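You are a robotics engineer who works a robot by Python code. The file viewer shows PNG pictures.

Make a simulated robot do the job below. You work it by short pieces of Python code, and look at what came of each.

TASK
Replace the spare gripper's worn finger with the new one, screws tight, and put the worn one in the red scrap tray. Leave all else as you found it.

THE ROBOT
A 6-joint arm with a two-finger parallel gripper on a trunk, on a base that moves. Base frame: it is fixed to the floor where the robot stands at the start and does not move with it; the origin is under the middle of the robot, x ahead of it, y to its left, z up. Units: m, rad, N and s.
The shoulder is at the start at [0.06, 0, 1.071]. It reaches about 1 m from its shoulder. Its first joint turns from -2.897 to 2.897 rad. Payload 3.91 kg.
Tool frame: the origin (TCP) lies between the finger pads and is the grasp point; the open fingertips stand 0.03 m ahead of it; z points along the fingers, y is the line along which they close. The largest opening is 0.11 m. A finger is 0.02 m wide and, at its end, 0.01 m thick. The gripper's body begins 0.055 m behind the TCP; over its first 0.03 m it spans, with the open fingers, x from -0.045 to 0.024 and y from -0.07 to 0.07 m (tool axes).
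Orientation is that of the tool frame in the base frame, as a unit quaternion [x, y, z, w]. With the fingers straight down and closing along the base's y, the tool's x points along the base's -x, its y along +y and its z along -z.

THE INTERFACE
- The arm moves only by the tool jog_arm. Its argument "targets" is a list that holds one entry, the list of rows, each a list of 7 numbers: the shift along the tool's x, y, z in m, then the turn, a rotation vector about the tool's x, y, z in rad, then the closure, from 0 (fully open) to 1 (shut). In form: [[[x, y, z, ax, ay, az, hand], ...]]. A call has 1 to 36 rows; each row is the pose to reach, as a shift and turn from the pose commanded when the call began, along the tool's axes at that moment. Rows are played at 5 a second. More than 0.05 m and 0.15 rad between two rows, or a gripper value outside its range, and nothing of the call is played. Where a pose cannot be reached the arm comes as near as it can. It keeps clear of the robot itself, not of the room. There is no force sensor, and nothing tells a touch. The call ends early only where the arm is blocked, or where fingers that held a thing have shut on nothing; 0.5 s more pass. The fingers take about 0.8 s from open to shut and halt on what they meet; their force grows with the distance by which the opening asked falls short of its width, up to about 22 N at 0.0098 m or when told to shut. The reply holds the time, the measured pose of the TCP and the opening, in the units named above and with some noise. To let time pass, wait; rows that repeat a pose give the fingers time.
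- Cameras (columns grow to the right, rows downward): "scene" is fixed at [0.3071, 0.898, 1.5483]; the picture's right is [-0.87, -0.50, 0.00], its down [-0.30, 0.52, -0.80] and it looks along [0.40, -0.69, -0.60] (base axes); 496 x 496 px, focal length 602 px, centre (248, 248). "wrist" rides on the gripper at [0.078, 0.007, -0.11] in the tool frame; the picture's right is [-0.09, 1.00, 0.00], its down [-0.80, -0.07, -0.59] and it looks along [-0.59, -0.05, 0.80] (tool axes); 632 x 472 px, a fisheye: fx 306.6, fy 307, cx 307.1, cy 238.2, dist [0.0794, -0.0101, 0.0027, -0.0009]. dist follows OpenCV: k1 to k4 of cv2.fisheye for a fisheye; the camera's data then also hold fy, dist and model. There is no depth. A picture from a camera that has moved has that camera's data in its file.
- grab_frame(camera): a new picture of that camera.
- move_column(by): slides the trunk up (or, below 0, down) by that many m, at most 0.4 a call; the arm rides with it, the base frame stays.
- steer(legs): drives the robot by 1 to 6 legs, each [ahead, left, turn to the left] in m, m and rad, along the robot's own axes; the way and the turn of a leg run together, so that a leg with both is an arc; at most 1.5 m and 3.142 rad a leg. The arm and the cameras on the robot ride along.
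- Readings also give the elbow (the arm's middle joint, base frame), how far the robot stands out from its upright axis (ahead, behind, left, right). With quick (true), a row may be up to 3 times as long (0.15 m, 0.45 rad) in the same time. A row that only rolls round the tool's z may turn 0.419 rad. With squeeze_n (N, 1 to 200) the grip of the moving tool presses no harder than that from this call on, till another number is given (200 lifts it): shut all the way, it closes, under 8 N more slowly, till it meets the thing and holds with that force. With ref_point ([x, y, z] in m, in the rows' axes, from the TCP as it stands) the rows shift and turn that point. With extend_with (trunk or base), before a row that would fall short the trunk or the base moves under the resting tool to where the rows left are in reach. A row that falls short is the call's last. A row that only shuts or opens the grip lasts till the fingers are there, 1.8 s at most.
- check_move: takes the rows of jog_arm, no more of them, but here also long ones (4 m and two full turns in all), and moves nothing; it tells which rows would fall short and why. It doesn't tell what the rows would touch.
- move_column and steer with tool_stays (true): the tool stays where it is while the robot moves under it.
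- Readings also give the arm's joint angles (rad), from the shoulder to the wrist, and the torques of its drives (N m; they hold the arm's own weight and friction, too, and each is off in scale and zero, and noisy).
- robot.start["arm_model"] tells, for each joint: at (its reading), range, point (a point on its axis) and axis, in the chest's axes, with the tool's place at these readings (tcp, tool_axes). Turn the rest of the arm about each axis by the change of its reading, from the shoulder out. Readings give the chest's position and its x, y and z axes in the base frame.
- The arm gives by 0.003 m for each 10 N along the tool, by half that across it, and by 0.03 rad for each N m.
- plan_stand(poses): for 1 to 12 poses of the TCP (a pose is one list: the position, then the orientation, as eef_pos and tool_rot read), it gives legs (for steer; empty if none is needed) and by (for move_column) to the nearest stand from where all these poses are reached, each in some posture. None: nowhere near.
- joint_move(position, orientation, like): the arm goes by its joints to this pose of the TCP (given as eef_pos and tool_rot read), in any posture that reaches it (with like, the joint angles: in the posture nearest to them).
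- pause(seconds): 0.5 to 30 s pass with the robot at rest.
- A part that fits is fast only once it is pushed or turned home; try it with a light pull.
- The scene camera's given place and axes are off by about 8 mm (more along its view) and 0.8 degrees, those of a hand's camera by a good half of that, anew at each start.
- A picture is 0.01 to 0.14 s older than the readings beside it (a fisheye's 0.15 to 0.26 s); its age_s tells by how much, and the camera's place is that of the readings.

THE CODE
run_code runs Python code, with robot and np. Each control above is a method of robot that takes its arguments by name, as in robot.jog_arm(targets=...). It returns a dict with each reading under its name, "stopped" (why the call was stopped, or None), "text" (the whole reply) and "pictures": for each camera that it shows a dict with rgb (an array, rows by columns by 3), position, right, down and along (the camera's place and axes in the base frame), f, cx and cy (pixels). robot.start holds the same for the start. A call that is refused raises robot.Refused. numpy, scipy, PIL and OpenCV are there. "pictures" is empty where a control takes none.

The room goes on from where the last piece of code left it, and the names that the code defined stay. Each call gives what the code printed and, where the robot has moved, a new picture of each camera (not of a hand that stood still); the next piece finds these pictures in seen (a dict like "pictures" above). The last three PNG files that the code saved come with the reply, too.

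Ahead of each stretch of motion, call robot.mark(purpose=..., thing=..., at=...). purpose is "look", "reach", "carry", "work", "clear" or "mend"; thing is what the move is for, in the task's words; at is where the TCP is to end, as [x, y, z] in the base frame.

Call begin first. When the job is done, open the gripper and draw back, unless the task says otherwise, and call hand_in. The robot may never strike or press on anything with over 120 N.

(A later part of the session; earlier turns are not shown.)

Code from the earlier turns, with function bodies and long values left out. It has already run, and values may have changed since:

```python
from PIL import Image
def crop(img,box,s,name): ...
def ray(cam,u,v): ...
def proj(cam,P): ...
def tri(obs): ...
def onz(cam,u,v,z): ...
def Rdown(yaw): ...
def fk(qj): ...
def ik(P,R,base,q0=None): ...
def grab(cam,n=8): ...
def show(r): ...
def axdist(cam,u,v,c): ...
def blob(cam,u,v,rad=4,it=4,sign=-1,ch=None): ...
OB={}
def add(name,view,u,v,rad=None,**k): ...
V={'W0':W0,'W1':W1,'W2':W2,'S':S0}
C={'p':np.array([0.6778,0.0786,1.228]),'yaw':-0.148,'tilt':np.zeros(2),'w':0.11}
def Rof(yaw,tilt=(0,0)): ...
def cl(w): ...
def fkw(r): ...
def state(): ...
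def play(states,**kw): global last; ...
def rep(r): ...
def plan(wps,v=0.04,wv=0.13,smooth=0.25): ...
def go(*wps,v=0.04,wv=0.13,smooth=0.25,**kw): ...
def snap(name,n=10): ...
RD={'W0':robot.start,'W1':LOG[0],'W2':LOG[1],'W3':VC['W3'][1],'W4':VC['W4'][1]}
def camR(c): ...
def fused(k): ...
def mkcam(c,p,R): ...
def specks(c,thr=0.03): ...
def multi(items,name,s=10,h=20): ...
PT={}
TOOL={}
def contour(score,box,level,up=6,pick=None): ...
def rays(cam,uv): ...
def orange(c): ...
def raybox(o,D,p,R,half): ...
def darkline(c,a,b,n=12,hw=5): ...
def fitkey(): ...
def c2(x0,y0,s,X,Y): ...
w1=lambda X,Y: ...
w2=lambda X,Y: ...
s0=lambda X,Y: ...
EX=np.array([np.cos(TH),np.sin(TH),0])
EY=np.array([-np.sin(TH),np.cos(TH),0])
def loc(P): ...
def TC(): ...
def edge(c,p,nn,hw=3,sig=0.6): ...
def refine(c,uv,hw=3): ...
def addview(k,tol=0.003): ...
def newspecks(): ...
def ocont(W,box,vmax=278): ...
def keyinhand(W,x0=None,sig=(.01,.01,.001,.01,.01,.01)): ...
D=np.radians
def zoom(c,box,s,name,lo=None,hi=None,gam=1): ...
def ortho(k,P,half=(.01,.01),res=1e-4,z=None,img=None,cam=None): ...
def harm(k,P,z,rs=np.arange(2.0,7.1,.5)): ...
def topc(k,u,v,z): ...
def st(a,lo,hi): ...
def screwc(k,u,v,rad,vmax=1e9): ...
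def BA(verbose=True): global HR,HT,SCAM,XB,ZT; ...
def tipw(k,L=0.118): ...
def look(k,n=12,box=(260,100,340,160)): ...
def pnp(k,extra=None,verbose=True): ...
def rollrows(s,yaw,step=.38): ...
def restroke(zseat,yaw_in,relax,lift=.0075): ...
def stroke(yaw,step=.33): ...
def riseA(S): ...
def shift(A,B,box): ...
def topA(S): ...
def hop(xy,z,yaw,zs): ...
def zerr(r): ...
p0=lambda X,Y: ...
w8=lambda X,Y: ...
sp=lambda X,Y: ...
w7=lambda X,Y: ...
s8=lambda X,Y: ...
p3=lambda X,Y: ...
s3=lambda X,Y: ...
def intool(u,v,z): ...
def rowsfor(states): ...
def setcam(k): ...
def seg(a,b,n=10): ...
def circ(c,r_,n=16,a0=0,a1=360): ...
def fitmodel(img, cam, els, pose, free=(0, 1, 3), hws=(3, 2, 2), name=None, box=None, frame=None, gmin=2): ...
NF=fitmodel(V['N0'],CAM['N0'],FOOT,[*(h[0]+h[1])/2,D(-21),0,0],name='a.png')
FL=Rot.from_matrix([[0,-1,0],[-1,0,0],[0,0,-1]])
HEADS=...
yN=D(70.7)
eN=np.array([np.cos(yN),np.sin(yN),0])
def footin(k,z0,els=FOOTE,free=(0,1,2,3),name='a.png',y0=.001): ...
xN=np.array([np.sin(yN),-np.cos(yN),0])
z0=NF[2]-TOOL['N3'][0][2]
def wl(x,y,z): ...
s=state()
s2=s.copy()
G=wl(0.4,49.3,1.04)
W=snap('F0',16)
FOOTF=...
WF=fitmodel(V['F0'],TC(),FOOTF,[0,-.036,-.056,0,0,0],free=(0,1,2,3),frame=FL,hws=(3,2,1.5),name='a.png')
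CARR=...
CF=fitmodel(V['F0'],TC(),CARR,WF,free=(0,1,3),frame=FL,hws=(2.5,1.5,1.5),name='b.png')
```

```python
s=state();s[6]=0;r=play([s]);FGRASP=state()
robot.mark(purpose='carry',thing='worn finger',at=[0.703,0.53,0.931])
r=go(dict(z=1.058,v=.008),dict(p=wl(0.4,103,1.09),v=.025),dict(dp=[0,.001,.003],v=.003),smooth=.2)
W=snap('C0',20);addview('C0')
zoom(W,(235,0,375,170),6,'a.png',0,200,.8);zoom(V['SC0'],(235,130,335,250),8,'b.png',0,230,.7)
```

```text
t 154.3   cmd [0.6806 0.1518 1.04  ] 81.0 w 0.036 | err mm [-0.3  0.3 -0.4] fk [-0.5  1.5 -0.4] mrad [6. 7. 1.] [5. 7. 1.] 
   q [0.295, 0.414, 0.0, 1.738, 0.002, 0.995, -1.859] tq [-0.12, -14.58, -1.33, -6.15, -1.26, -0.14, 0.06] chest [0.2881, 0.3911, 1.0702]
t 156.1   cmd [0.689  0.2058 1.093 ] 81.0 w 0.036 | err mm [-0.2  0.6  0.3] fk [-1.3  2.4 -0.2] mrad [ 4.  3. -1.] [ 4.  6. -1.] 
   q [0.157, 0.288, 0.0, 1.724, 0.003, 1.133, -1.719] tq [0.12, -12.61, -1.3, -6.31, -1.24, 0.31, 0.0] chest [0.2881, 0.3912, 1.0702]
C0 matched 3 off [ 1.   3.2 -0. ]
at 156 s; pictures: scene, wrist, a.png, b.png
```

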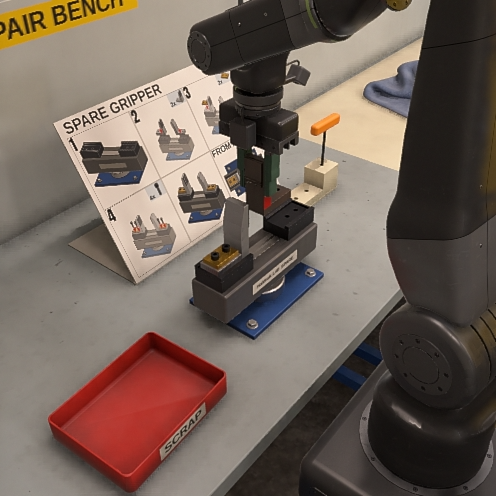

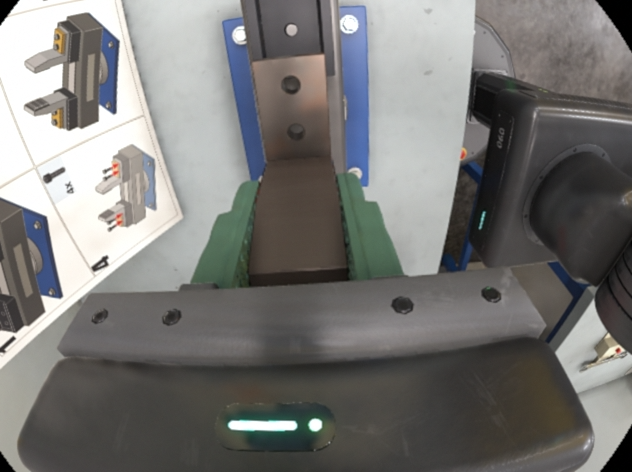

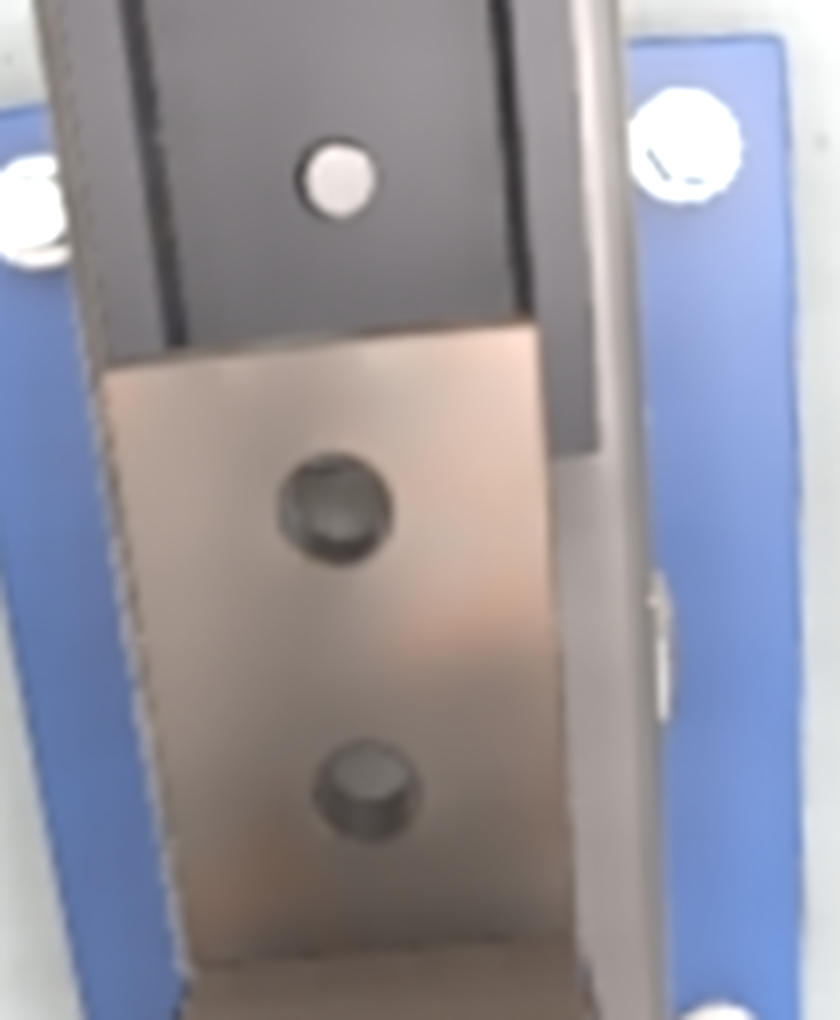

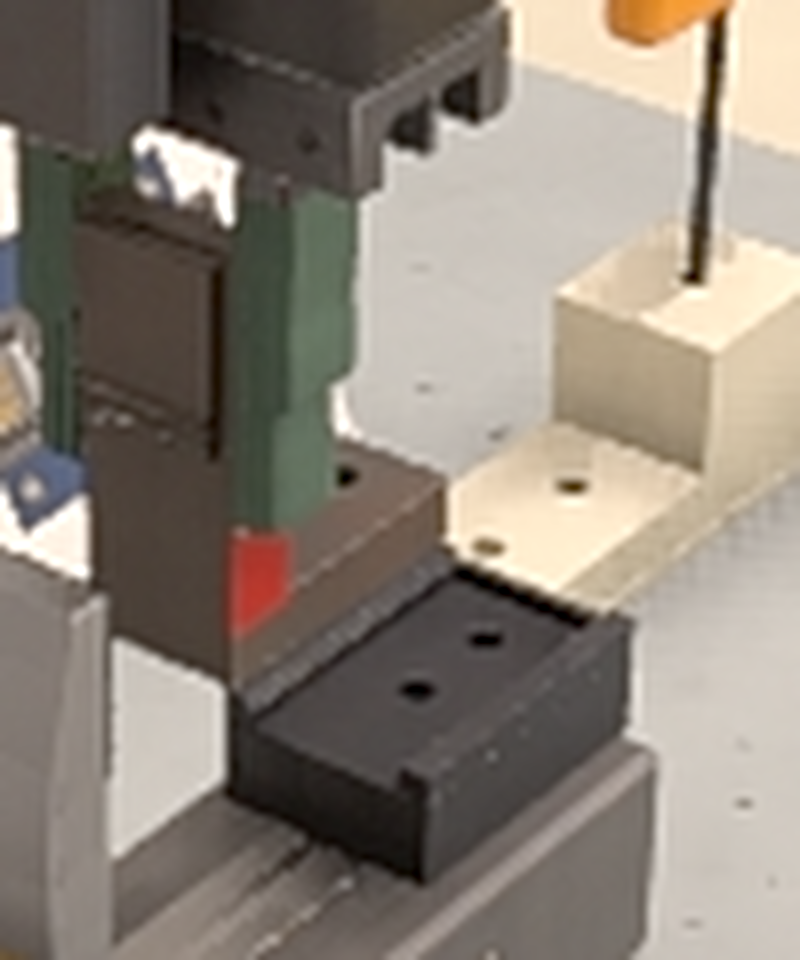

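```python
RD.pop('C0')
for n in OB: OB[n].pop('C0',None)
tr=np.array([onz(SCAM,*p,0.889) for p in [(48,420),(152,331),(228,374),(130,478)]]);print(tr,tr.mean(0))
TG=tr.mean(0)+0.025*EY
r=go(dict(p=wl(0,110,1.165)),dict(p=[TG[0],0.40,1.165]),dict(p=[TG[0],TG[1],1.06]),dict(z=0.945,v=.03),dict(z=0.9335,v=.004),smooth=.35)
W=snap('T0',6)
u,v=proj(SCAM,C['p']-[0,0,.05]).astype(int);zoom(V['ST0'],(u-70,v-70,u+90,v+70),6,'b.png',0,230,.7)
```

```text
[[0.786  0.5991 0.889 ]
 [0.7665 0.3996 0.889 ]
 [0.6204 0.4154 0.889 ]
 [0.6385 0.6121 0.889 ]] [0.70285 0.50655 0.889  ]
t 160.8   cmd [0.7068 0.5312 0.9335] 81.0 w 0.036 | err mm [ 0.   1.2 -0.3] fk [-0.6  0.4  0.6] mrad [4. 3. 1.] [ 3.  4. -1.] 
   q [-0.71, 0.599, 0.0, 1.88, 0.005, 0.661, -0.855] tq [-1.06, -16.17, -1.26, -3.73, -0.92, 0.33, 0.08] chest [0.2888, 0.3903, 1.0708]
at 161 s; pictures: scene, wrist, b.png
```

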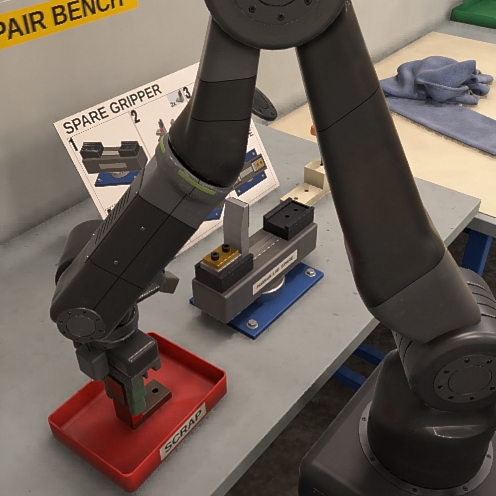

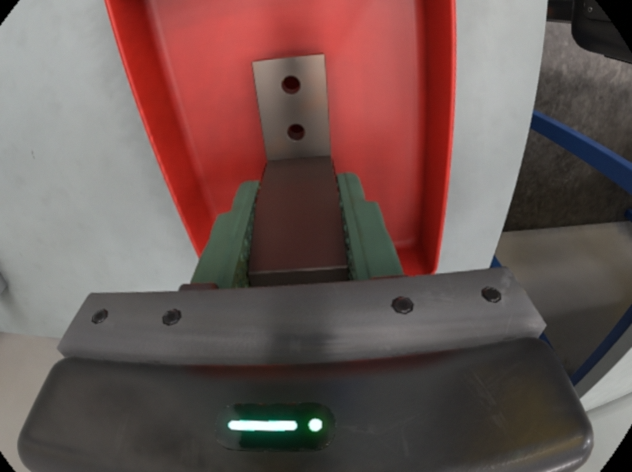

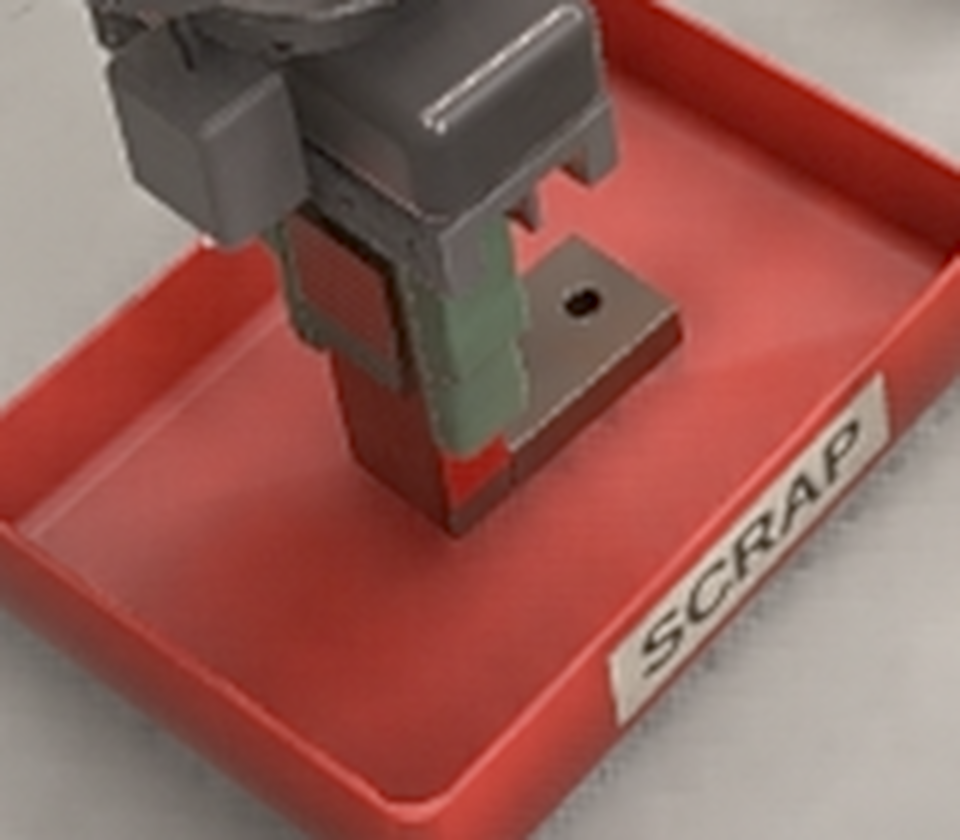

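```python
r=go(dict(z=0.9288,v=.003),smooth=.1);print(zerr(r))
```

```text
t 161.5   cmd [0.7068 0.5312 0.9288] 81.0 w 0.036 | err mm [-1.4  0.8  2.7] fk [-0.2  1.2  3. ] mrad [ 2.  1. -1.] [ 2.  2. -1.] 
   q [-0.712, 0.606, 0.0, 1.88, 0.002, 0.653, -0.85] tq [0.14, -14.54, -1.36, -2.67, -0.83, 0.13, 0.04] chest [0.2886, 0.3903, 1.0709]
2.8850366627989343
at 162 s; pictures: scene, wrist
```

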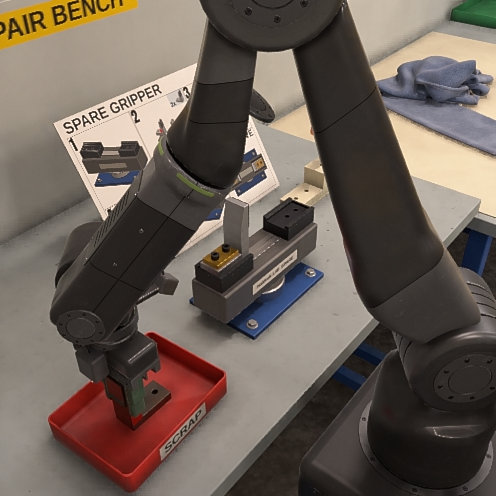

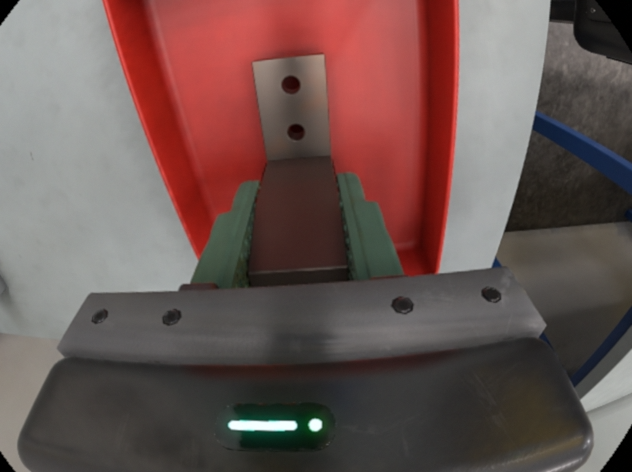

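```python
robot.mark(purpose='clear',thing='worn finger',at=[0.707,0.531,1.01])
s=state();s[2]+=.002;s2=s.copy();s2[6]=.054;r=play([s,s2])
NG=np.array([1.0713,0.522,0.9265])+.0368*eN+.0002*xN
r=go(dict(z=1.0,v=.03))
robot.mark(purpose='reach',thing='new finger',at=[float(x) for x in NG])
r=go(dict(p=[.76,.535,1.025]),dict(p=[NG[0],NG[1],1.02],yaw=yN),dict(z=0.931,v=.03),dict(z=NG[2],v=.003),smooth=.3)
W=snap('G0',16);setcam('G0')
FOOTN=[seg((18,-24,0),(18,22,0),16),seg((-18,22,0),(-18,-24,0),16),seg((-16,-26.5,0),(16,-26.5,0),14)]
g0=fitmodel(W,TC(),FOOTN,[0,-.0355,-.056,0,0,0],free=(0,1,2,3),frame=FL,hws=(3,2,1.5),name='a.png');print('foot',g0*1e3)
```

```text
t 163.0   cmd [0.7068 0.5312 0.9308] 81.0 w 0.0541 | err mm [-0.8  0.5 -0.3] fk [-0.9  0.8  1. ] mrad [2. 1. 1.] [ 2.  1. -1.] 
   q [-0.712, 0.604, 0.0, 1.883, 0.002, 0.651, -0.85] tq [0.1, -15.73, -1.31, -2.75, -0.75, 0.25, -0.02] chest [0.2887, 0.3903, 1.0708]
t 164.4   cmd [0.7068 0.5312 1.    ] 81.0 w 0.0541 | err mm [ 0.9 -0.3  1. ] fk [-1.2 -0.6  1.2] mrad [ 2.  1. -1.] [ 1.  4. -2.] 
   q [-0.709, 0.452, 0.0, 1.831, 0.002, 0.859, -0.852] tq [-0.6, -13.81, -1.23, -4.54, -0.97, 0.32, 0.06] chest [0.2885, 0.3902, 1.0708]
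t 168.0   cmd [1.0837 0.5567 0.9265] 70.7 w 0.0541 | err mm [-0.4  1.3  0. ] fk [-1.3  0.4  1.2] mrad [ 2. -1.  1.] [ 1. -1.  2.] 
   q [-0.468, 1.3, 0.0, 0.412, 0.0, 1.424, -0.916] tq [-0.75, -29.39, -1.41, -6.69, -1.28, 0.36, 0.08] chest [0.2901, 0.3907, 1.0711]
  resid px [0.01, 0.0, -0.0] rms 0.16 45 / 46
foot [ -0.47025249 -35.50641333 -58.17769435  -0.93216147   0.           0.        ]
at 168 s; pictures: scene, wrist, a.png
```

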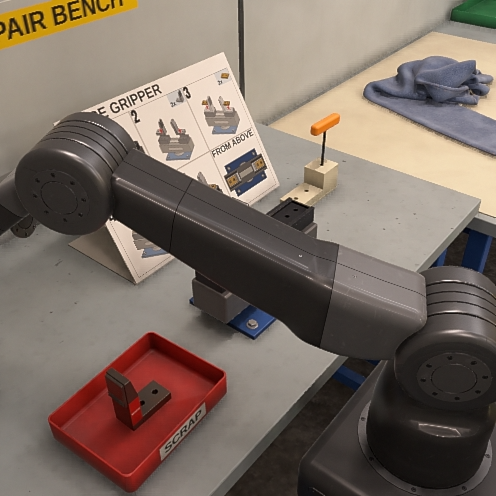

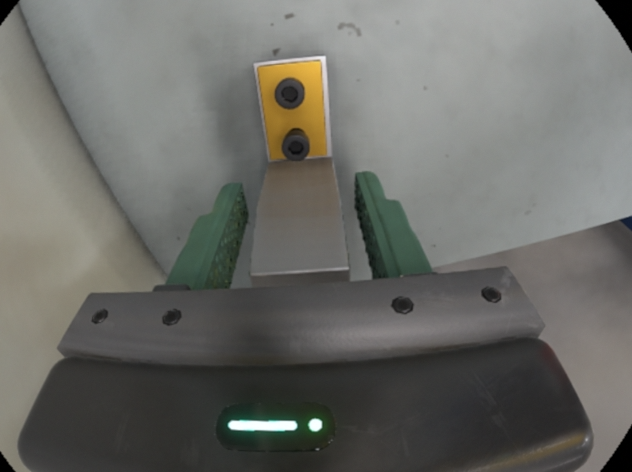

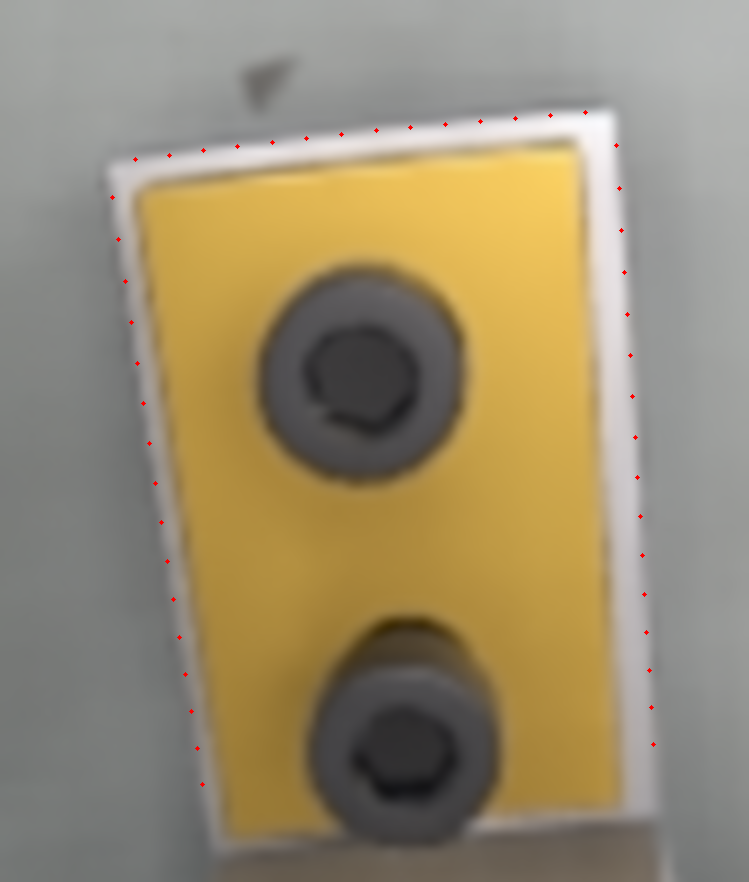

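```python
s=state();s[6]=0;r=play([s])
robot.mark(purpose='carry',thing='new finger',at=[float(x) for x in FGRASP[:3]])
fx,fy=FGRASP[:2]
r=go(dict(z=0.945,v=.006),dict(p=[1.07,.55,1.0],v=.025),dict(p=[.86,.46,1.10],v=.035),dict(p=wl(95,260,1.11),v=.035),dict(p=wl(78,85,1.105),yaw=D(81),v=.035),dict(p=[fx,fy,1.09],v=.025),dict(z=1.059,v=.012),dict(z=1.055,v=.002),smooth=.35)
W=snap('G1',20);pnp('G1');print(loc(TOOL['G1'][0]))
g1=fitmodel(W,TC(),FOOTN,g0,free=(0,1,2,3),frame=FL,hws=(3,2,1.5));print('foot',g1*1e3)
zoom(W,(230,20,370,200),6,'a.png',0,220,.8);zoom(V['SG1'],(245,150,335,250),10,'b.png',0,230,.7)
```

```text
t 169.1   cmd [1.0837 0.5567 0.9265] 70.7 w 0.0359 | err mm [-0.3  1.7 -0.4] fk [-0.9  0.7  0.1] mrad [-2.  3.  1.] [-2.  3.  2.] 
   q [-0.469, 1.306, 0.0, 0.403, -0.002, 1.431, -0.915] tq [-0.59, -29.3, -1.11, -7.01, -1.21, 0.19, 0.05] chest [0.29, 0.3906, 1.0711]
t 176.4   cmd [0.6806 0.1518 1.055 ] 81.0 w 0.0359 | err mm [-1.3  0.2 -0.2] fk [-1.3  0.5  0.4] mrad [-2.  6. -0.] [-1.  5. -1.] 
   q [0.293, 0.386, 0.0, 1.726, -0.003, 1.03, -1.852] tq [-1.01, -14.31, -1.35, -5.69, -1.35, 0.21, 0.07] chest [0.2882, 0.3897, 1.0713]
G1 n 7 rms 1.09 vs cmd [-0.7  0.1  0.5 -2.5  4.7 -2.5]
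[  -0.4   49.3 1055.5]
  resid px [-0.02, -0.0, 0.05] rms 0.21 44 / 46
foot [ -0.02839041 -35.86411225 -54.2297233   -1.59224548   0.           0.        ]
at 176 s; pictures: scene, wrist, a.png, b.png
```

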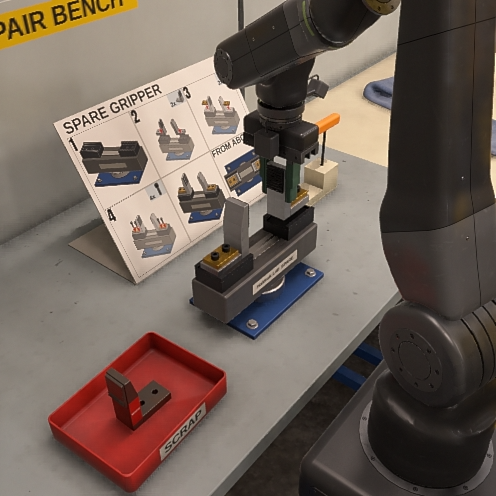

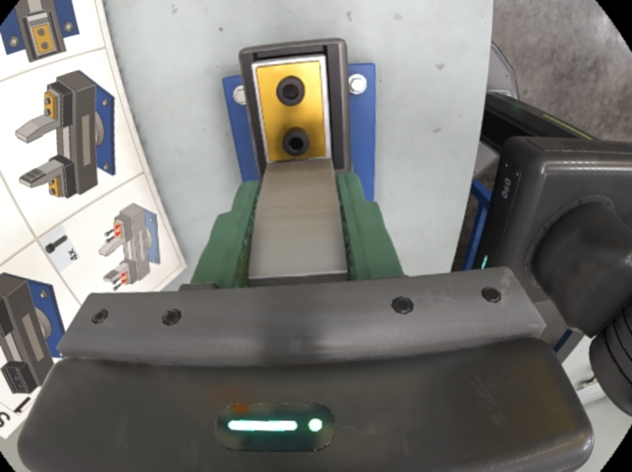

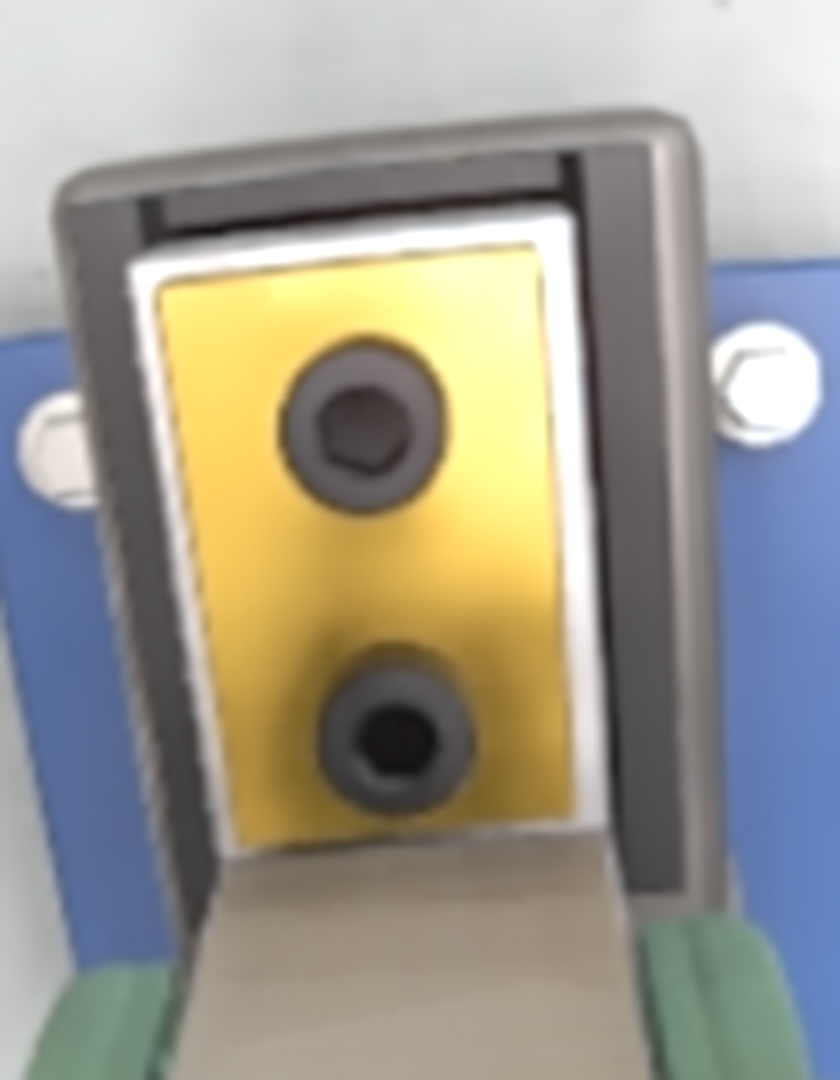

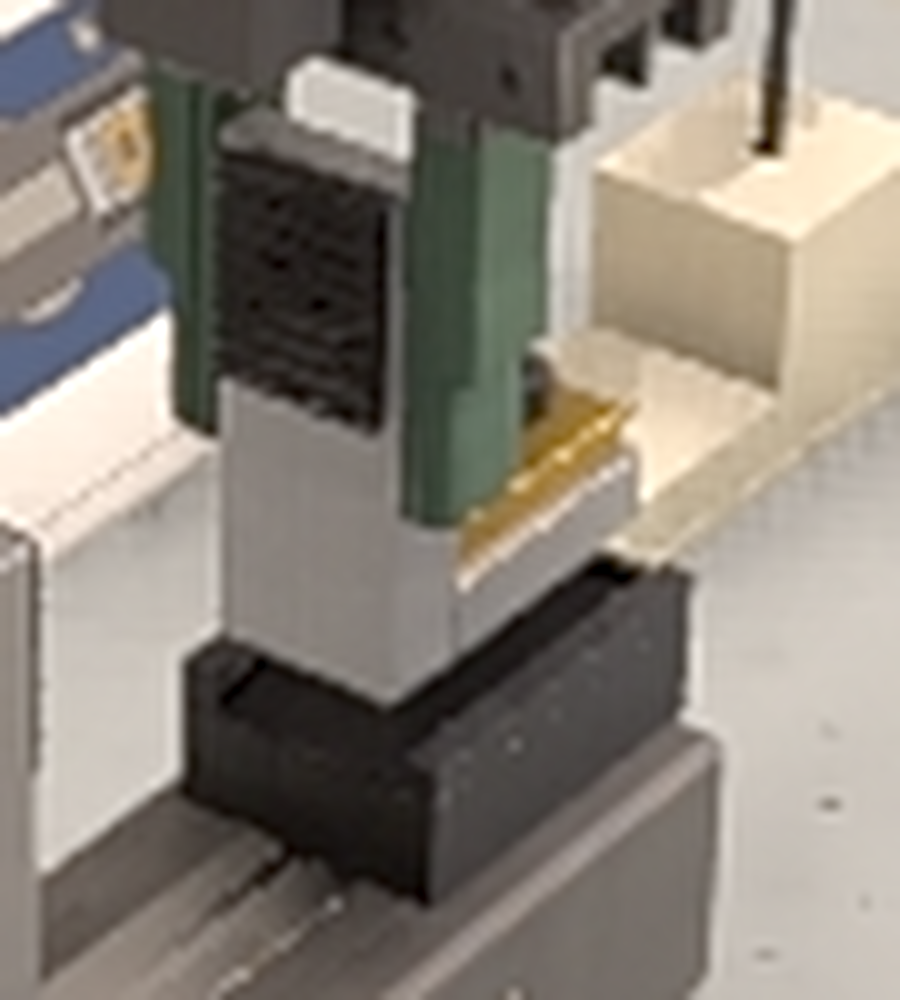

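```python
CARR=[seg((-25,-30.3,-8),(25,-30.3,-8),20),seg((-26.3,40,-8),(-26.3,-28,-8),24),seg((-20,-22,-8),(-20,-29,-8),6),seg((20,-29.5,-8),(20,-27,-8),4),seg((-22,45.5,-8),(-25,45.5,-8),4)]
for k,z in (('F0',WF[2]),('G1',0.985-TOOL['G1'][0][2])):
    c=fitmodel(V[k],TC(),CARR,[0,-.036,z,0,0,0],free=(0,1,3),frame=FL,hws=(3,1.5,1.5),name='a.png' if k=='G1' else None);print(k,c*1e3)
    c=fitmodel(V[k],TC(),CARR,c,free=(0,1,2,3),frame=FL,hws=(1.5,1.5));print(k,c*1e3)
print('worn',WF*1e3)
print('new',fitmodel(V['G1'],TC(),FOOTN,[0,-.036,-.0555,0,0,0],free=(0,1,3),frame=FL)*1e3)
HEADS2=[circ((0,-12.5,8),6.5,24),circ((0,12.5,8),6.5,14,0,180),circ((0,12.5,0),6.5,14,180,360)]
print('heads',fitmodel(V['G1'],TC(),HEADS,[0,-.036,-.0475,0,0,0],free=(0,1,2,3),frame=FL)*1e3)
```

```text
resid px [-0.01, -0.09, 0.35, None, -1.06] rms 0.28 51 / 58
F0 [ -0.88540616 -35.34617395 -56.20780181   0.82201419   0.           0.        ]
  resid px [0.02, -0.06, 0.21, None, 0.04] rms 0.22 54 / 58
F0 [ -0.67022795 -35.4407789  -53.99150402   0.92572213   0.           0.        ]
  resid px [-0.03, -0.01, 0.08, None, -1.11] rms 0.27 50 / 58
G1 [ -0.84612341 -36.56701459 -70.47390146   0.78582242   0.           0.        ]
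  resid px [0.0, 0.01, -0.04, None, -0.0] rms 0.16 52 / 58
G1 [ -0.65389511 -36.646779   -68.31879724   0.83001927   0.           0.        ]
worn [ -0.18043451 -34.92616354 -56.20780181   0.28852927   0.           0.        ]
  resid px [-0.31, -0.26, -0.07] rms 0.38 46 / 46
new [  0.03313082 -35.89191661 -55.5         -1.64050453   0.           0.        ]
  resid px [0.19, -0.13, 0.01, 0.47] rms 0.41 56 / 56
heads [ -0.41236426 -35.92397008 -46.22045109  -7.16323259   0.           0.        ]
at 176 s; pictures: a.png
```

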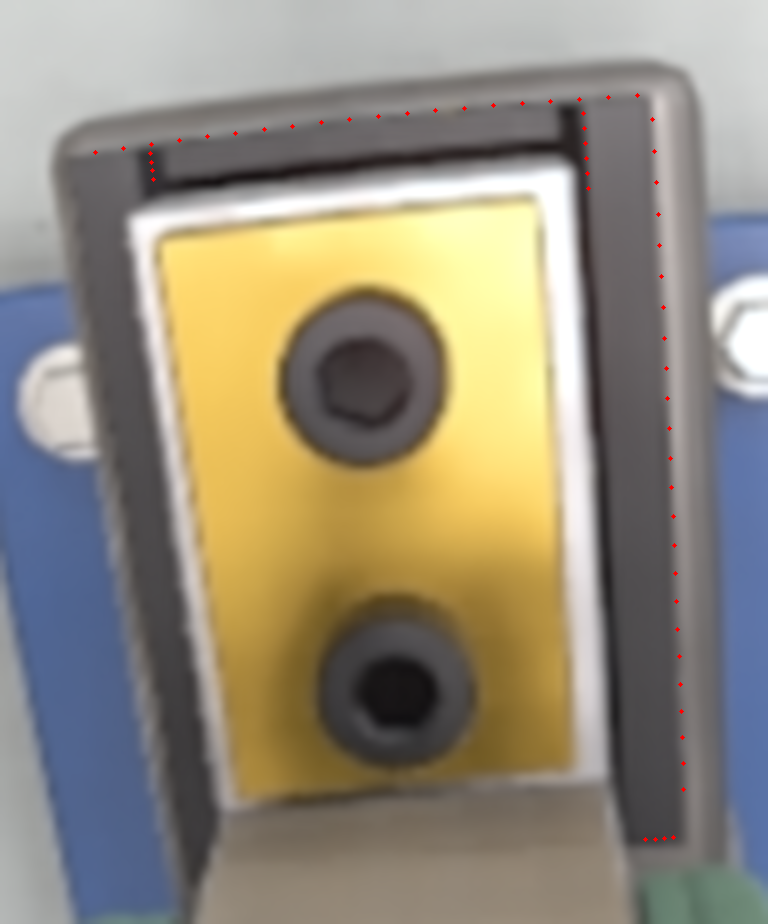

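```python
r=go(dict(dp=-.0001*EX-.0002*EY+[0,0,-.003],v=.003),dict(z=1.0388,v=.003),smooth=.15)
W=snap('G2',20);pnp('G2');print(loc(TOOL['G2'][0]))
def seatcheck(k,y0=-.036,zf=-.055):
    c=fitmodel(V[k],TC(),CARR,[0,y0,zf,0,0,0],free=(0,1,2,3),frame=FL,hws=(3,1.5,1.5));g=fitmodel(V[k],TC(),FOOTN,[0,y0,zf,0,0,0],free=(0,1,2,3),frame=FL,hws=(3,2,1.5));print('carrier',(c*1e3).round(2),'foot',(g*1e3).round(2),'diff',((g-c)*1e3).round(2))
seatcheck('G2')
print('heads',fitmodel(W,TC(),HEADS,[0,-.036,-.041,0,0,0],free=(0,1,2,3),frame=FL)*1e3)
zoom(W,(230,20,370,200),6,'a.png',0,220,.8);zoom(V['SG2'],(245,150,335,250),10,'b.png',0,230,.7)
```

```text
t 178.1   cmd [0.6804 0.1516 1.0388] 81.0 w 0.0359 | err mm [-0.1  0.9  0.5] fk [-0.8  1.3  0.5] mrad [ 0. 10.  1.] [1. 8. 1.] 
   q [0.291, 0.414, 0.0, 1.744, -0.003, 0.988, -1.852] tq [-0.2, -14.93, -1.37, -6.34, -1.29, 0.01, 0.09] chest [0.2881, 0.3897, 1.0713]
G2 n 5 rms 0.83 vs cmd [ 0.3  0.5  1.7 -0.4  8.3 -1. ]
[   0.6   49.7 1040.5]
  resid px [0.01, 0.04, -0.16, -0.03, None] rms 0.18 54 / 58
  resid px [-0.0, -0.0, -0.0] rms 0.1 46 / 46
carrier [ -0.7  -37.5  -50.47   0.63   0.     0.  ] foot [ -0.07 -35.66 -54.18   0.1    0.     0.  ] diff [ 0.63  1.84 -3.71 -0.53  0.    0.  ]
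  resid px [0.17, -0.14, 0.03, 0.58] rms 0.4 51 / 56
heads [ -0.42777999 -36.92268678 -42.8445221    2.75028278   0.           0.        ]
at 178 s; pictures: scene, wrist, a.png, b.png
```

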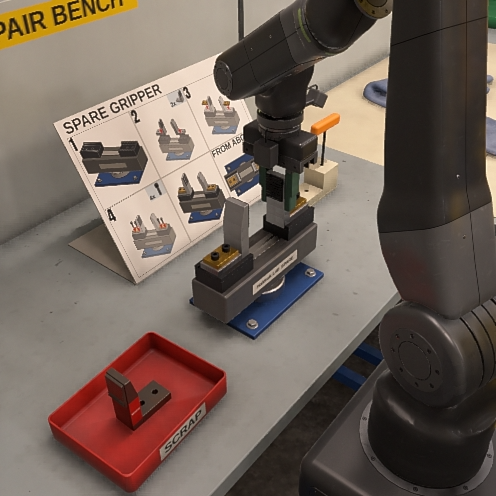

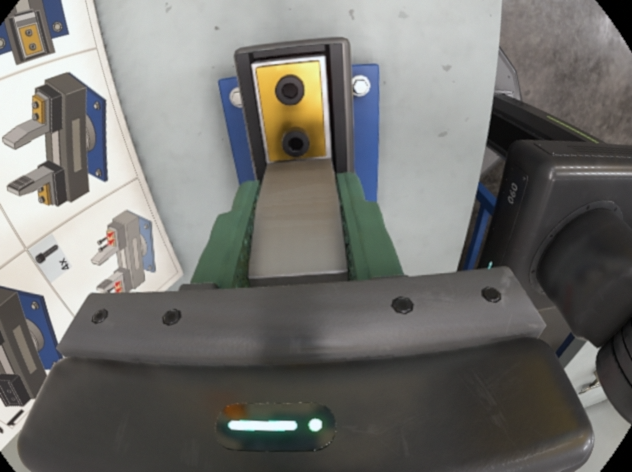

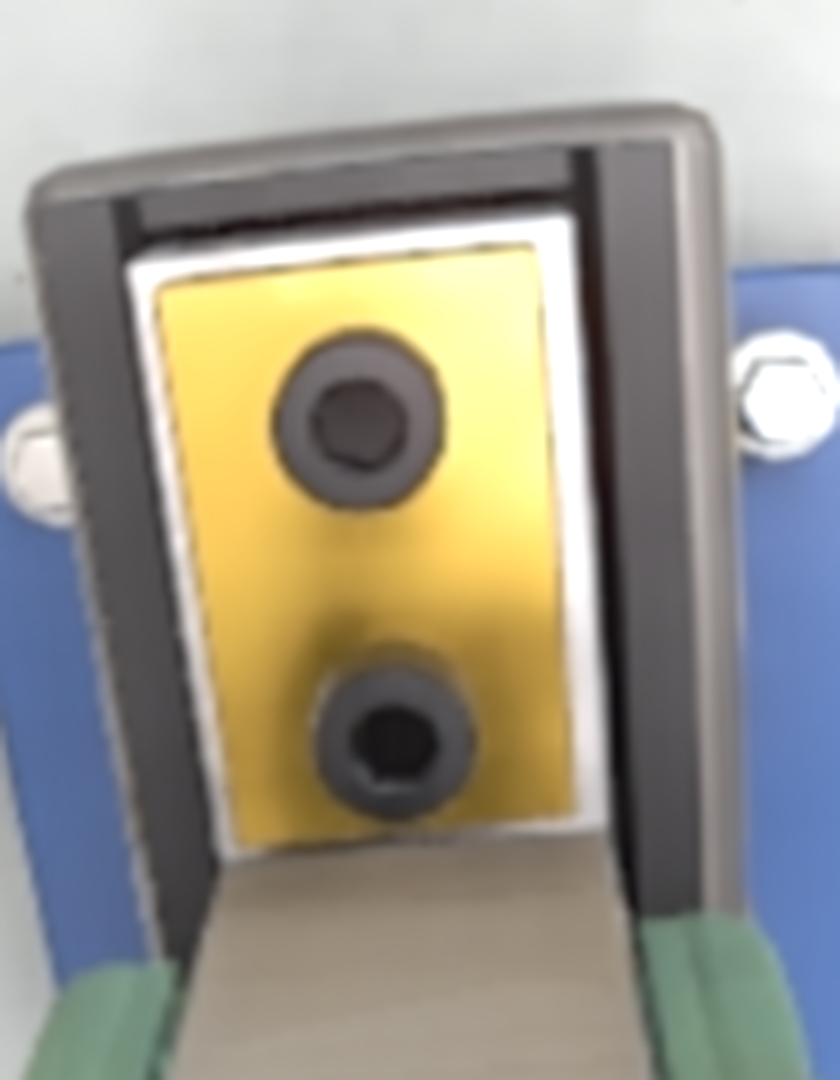

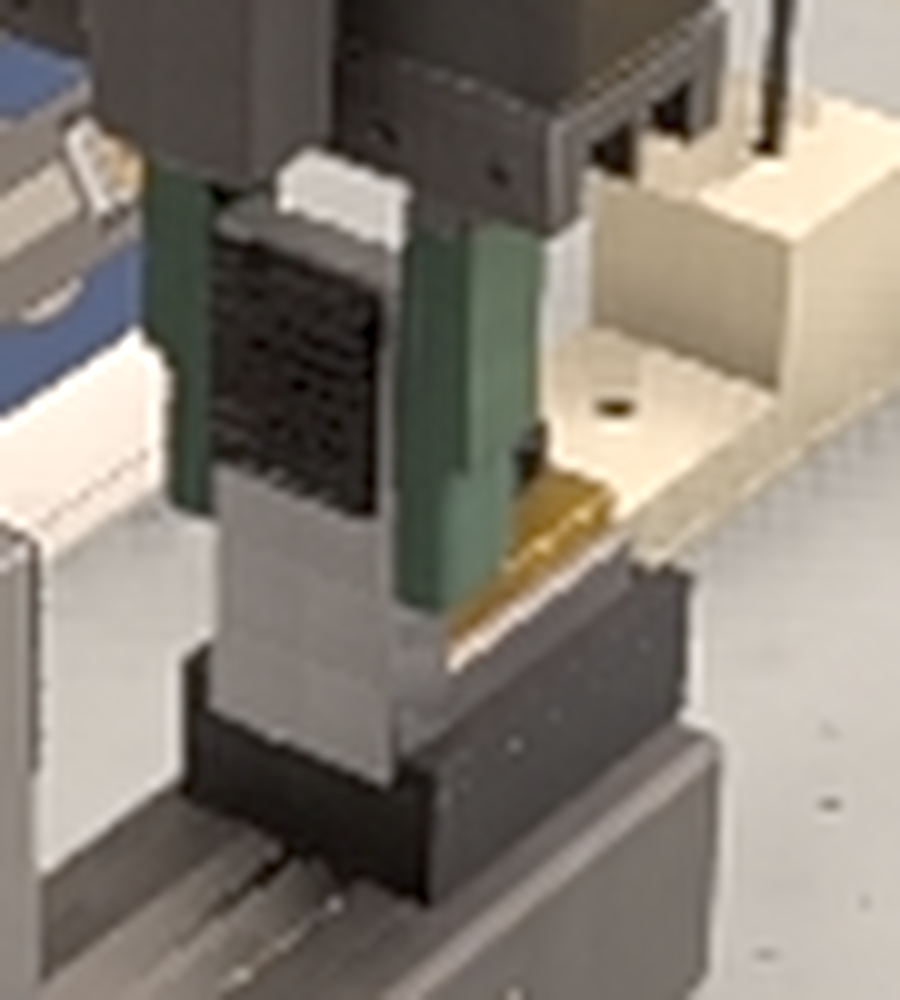

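```python
robot.mark(purpose='work',thing='new finger',at=[0.6796,0.1501,1.0376])
r=go(dict(dp=-.0005*EX-.0016*EY,n=2),dict(z=1.0376,n=1),smooth=.1)
W=snap('G3',20);pnp('G3');print(loc(TOOL['G3'][0]));seatcheck('G3')
print('heads',fitmodel(W,TC(),HEADS,[0,-.036,-.041,0,0,0],free=(0,1,2,3),frame=FL)*1e3)
Image.fromarray(np.hstack([zoom(V[k],(235,30,360,190),5,None,0,240,.8) for k in ('F0','G3')])).save('a.png');zoom(V['SG3'],(245,150,335,250),10,'b.png',0,230,.7)
```

```text
t 179.0   cmd [0.6797 0.1501 1.0376] 81.0 w 0.0359 | err mm [-0.7  1.5 -0.3] fk [-0.7  1.6  1.6] mrad [-2.  3.  1.] [-1.  3. -0.] 
   q [0.295, 0.412, 0.0, 1.747, -0.002, 0.981, -1.855] tq [-0.33, -14.52, -1.05, -5.39, -1.37, 0.36, 0.07] chest [0.2882, 0.3897, 1.0713]
G3 n 6 rms 1.1 vs cmd [-0.5  1.   2.  -2.3  2.9  0.7]
[  -0.8   48.4 1039.6]
  resid px [0.01, 0.05, -0.11, 0.06, -0.44] rms 0.2 55 / 58
  resid px [-0.01, -0.0, 0.0] rms 0.1 46 / 46
carrier [ -0.62 -36.14 -49.17  -0.29   0.     0.  ] foot [ -0.05 -35.64 -54.02  -0.29   0.     0.  ] diff [ 0.57  0.5  -4.85  0.    0.    0.  ]
  resid px [0.15, -0.04, -0.22, -0.26] rms 0.58 53 / 56
heads [ -0.35935064 -35.4875916  -41.62306141   8.43142249   0.           0.        ]
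at 179 s; pictures: scene, wrist, a.png, b.png
```

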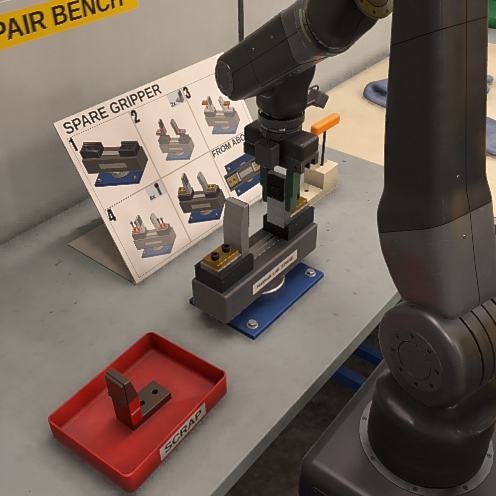

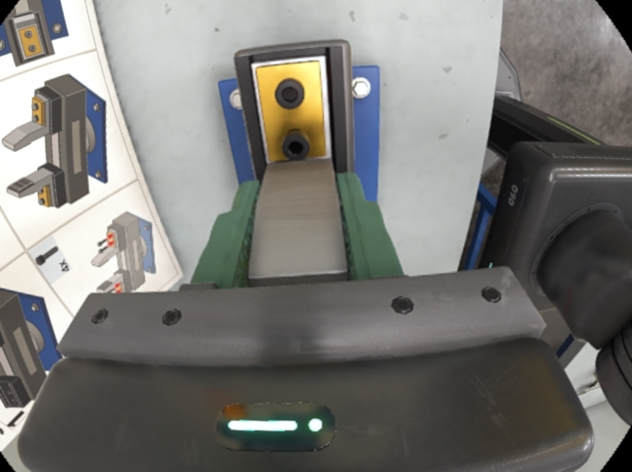

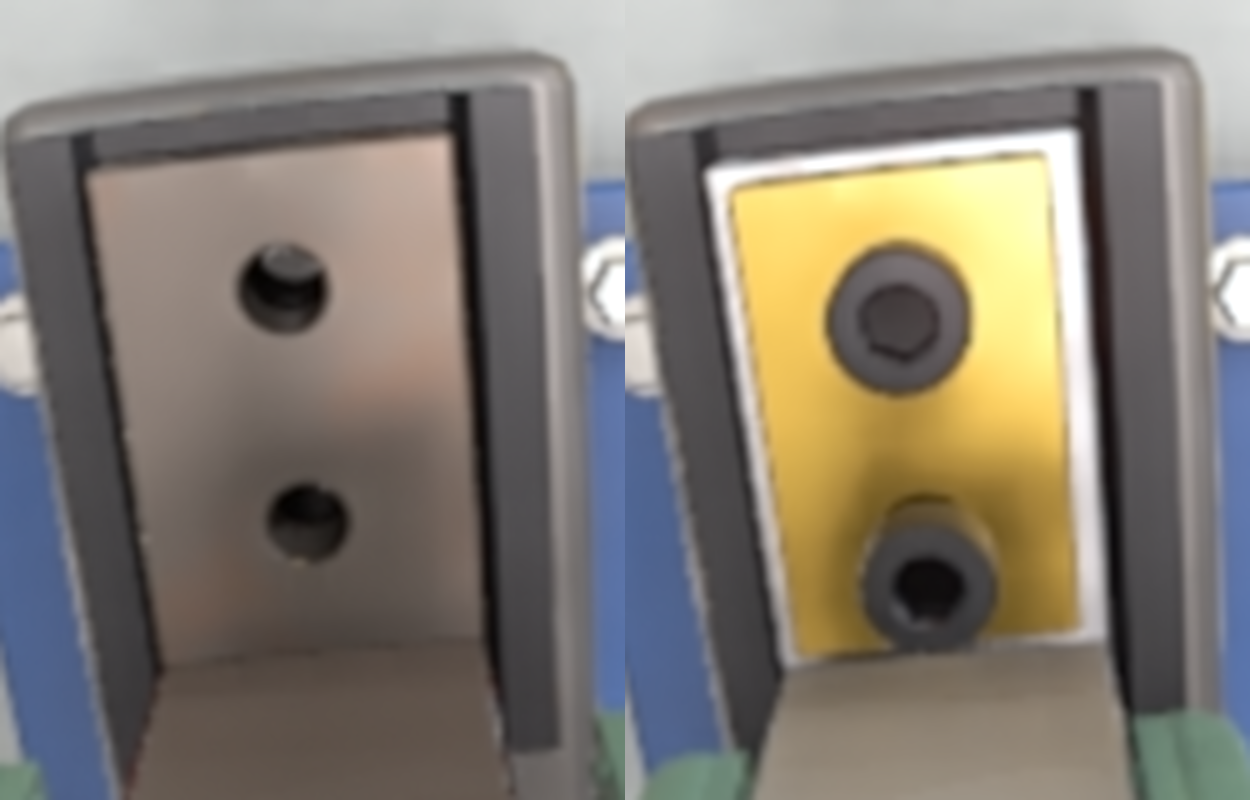

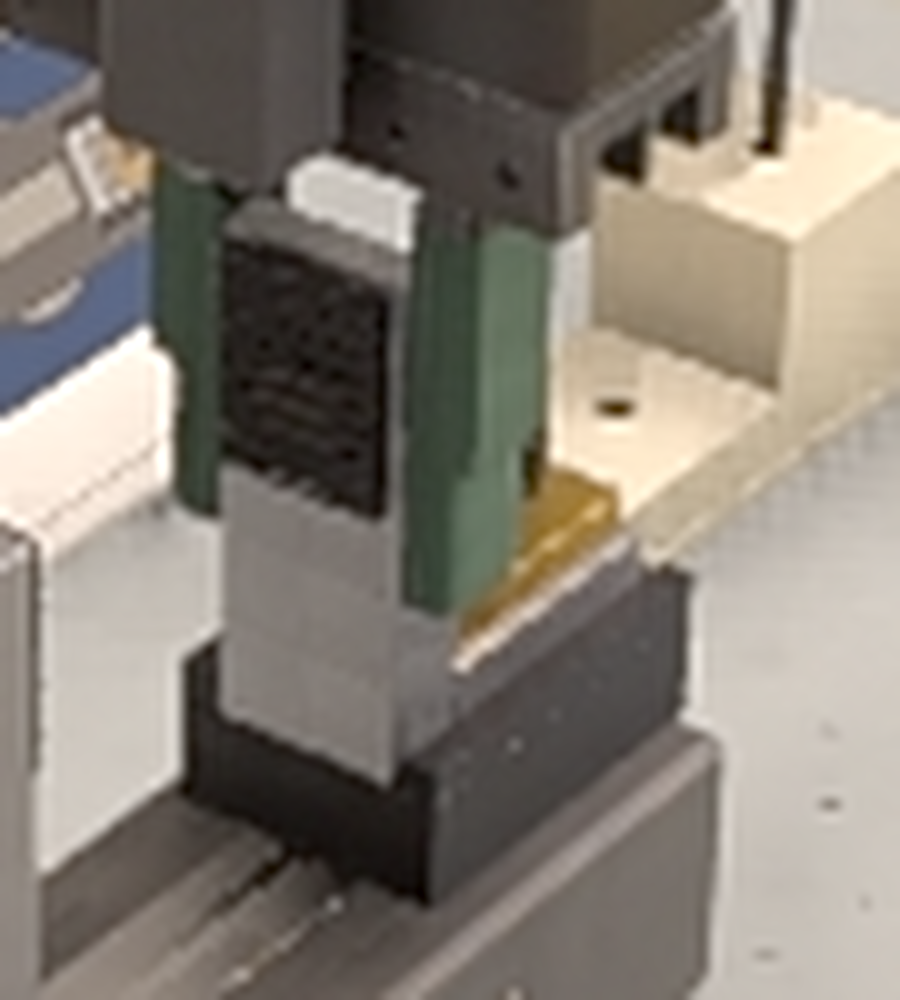

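```python
robot.mark(purpose='clear',thing='new finger',at=[0.68,0.15,1.115])
s=state();s[6]=.052;r=play([s])
W=snap('G4',30);pnp('G4');seatcheck('G4')
hh=fitmodel(W,TC(),HEADS,[0,-.0355,-.0416,0,0,0],free=(0,1,2,3),frame=FL);print('heads',hh*1e3)
ims=[];p,R=TOOL['G4']
for y in (-.0125,.0125):
    h1=fitmodel(W,TC(),[circ((0,0,8),6.5,16,-20,200)],hh+[0,y,0,0,0,0],free=(0,1),frame=FL)
    c=p+R.apply(FL.apply(h1[:3]+[0,0,.008]));print(loc(c));harm('G4',c,c[2]-.0007,np.arange(2.4,4.5,.4));ims.append(st(ortho('G4',c,(.008,.008),3e-5)@[.3,.59,.11],0,100))
Image.fromarray(np.hstack(ims)).save('a.png')
Image.fromarray(np.hstack([zoom(V[k],(255,160,325,250),9,None,0,230,.7) for k in ('SF0','SG4')])).save('b.png')
```

```text
t 179.8   cmd [0.6797 0.1501 1.0376] 81.0 w 0.0518 | err mm [-0.6  1.1  0.6] fk [-2.1  1.4  1.1] mrad [-2.  6.  1.] [-1.  4. -0.] 
   q [0.297, 0.412, 0.0, 1.749, -0.002, 0.981, -1.857] tq [-0.4, -13.79, -1.37, -5.24, -1.1, 0.34, 0.05] chest [0.2881, 0.3898, 1.0713]
G4 n 6 rms 1.03 vs cmd [-1.1  0.6  1.  -1.9  4.3 -1.1]
  resid px [0.08, -0.09, -0.04, -0.77, 0.34] rms 0.32 58 / 58
  resid px [-0.01, -0.0, -0.0] rms 0.11 46 / 46
carrier [  0.26 -35.66 -50.57   3.84   0.     0.  ] foot [  0.6  -35.38 -53.42  -0.03   0.     0.  ] diff [ 0.34  0.28 -2.85 -3.87  0.    0.  ]
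  resid px [0.04, 0.04, -0.1, -0.39] rms 0.5 50 / 56
heads [  0.73041239 -35.08687877 -40.94831287  -0.83317998   0.           0.        ]
  resid px [-0.08] rms 0.23 16 / 16
[  -0.8    0.2 1005.8]
 r 2.4 mean 40.5 amp 1.01 bright at deg 29.0
 r 2.8 mean 34.3 amp 0.76 bright at deg 27.0
 r 3.1999999999999997 mean 34.5 amp 1.07 bright at deg 10.0
 r 3.5999999999999996 mean 48.5 amp 1.16 bright at deg 11.0
 r 3.9999999999999996 mean 62.9 amp 0.88 bright at deg 16.0
 r 4.3999999999999995 mean 69.0 amp 0.38 bright at deg 16.0
  resid px [-0.04] rms 0.23 15 / 16
[  -0.8   25.3 1005.7]
 r 2.4 mean 7.5 amp 1.37 bright at deg 17.0
 r 2.8 mean 14.5 amp 3.9 bright at deg 16.0
 r 3.1999999999999997 mean 27.4 amp 5.58 bright at deg 16.0
 r 3.5999999999999996 mean 39.7 amp 4.74 bright at deg 15.0
 r 3.9999999999999996 mean 45.5 amp 1.85 bright at deg 15.0
 r 4.3999999999999995 mean 45.4 amp 0.17 bright at deg 21.0
at 180 s; pictures: scene, wrist, a.png, b.png
```

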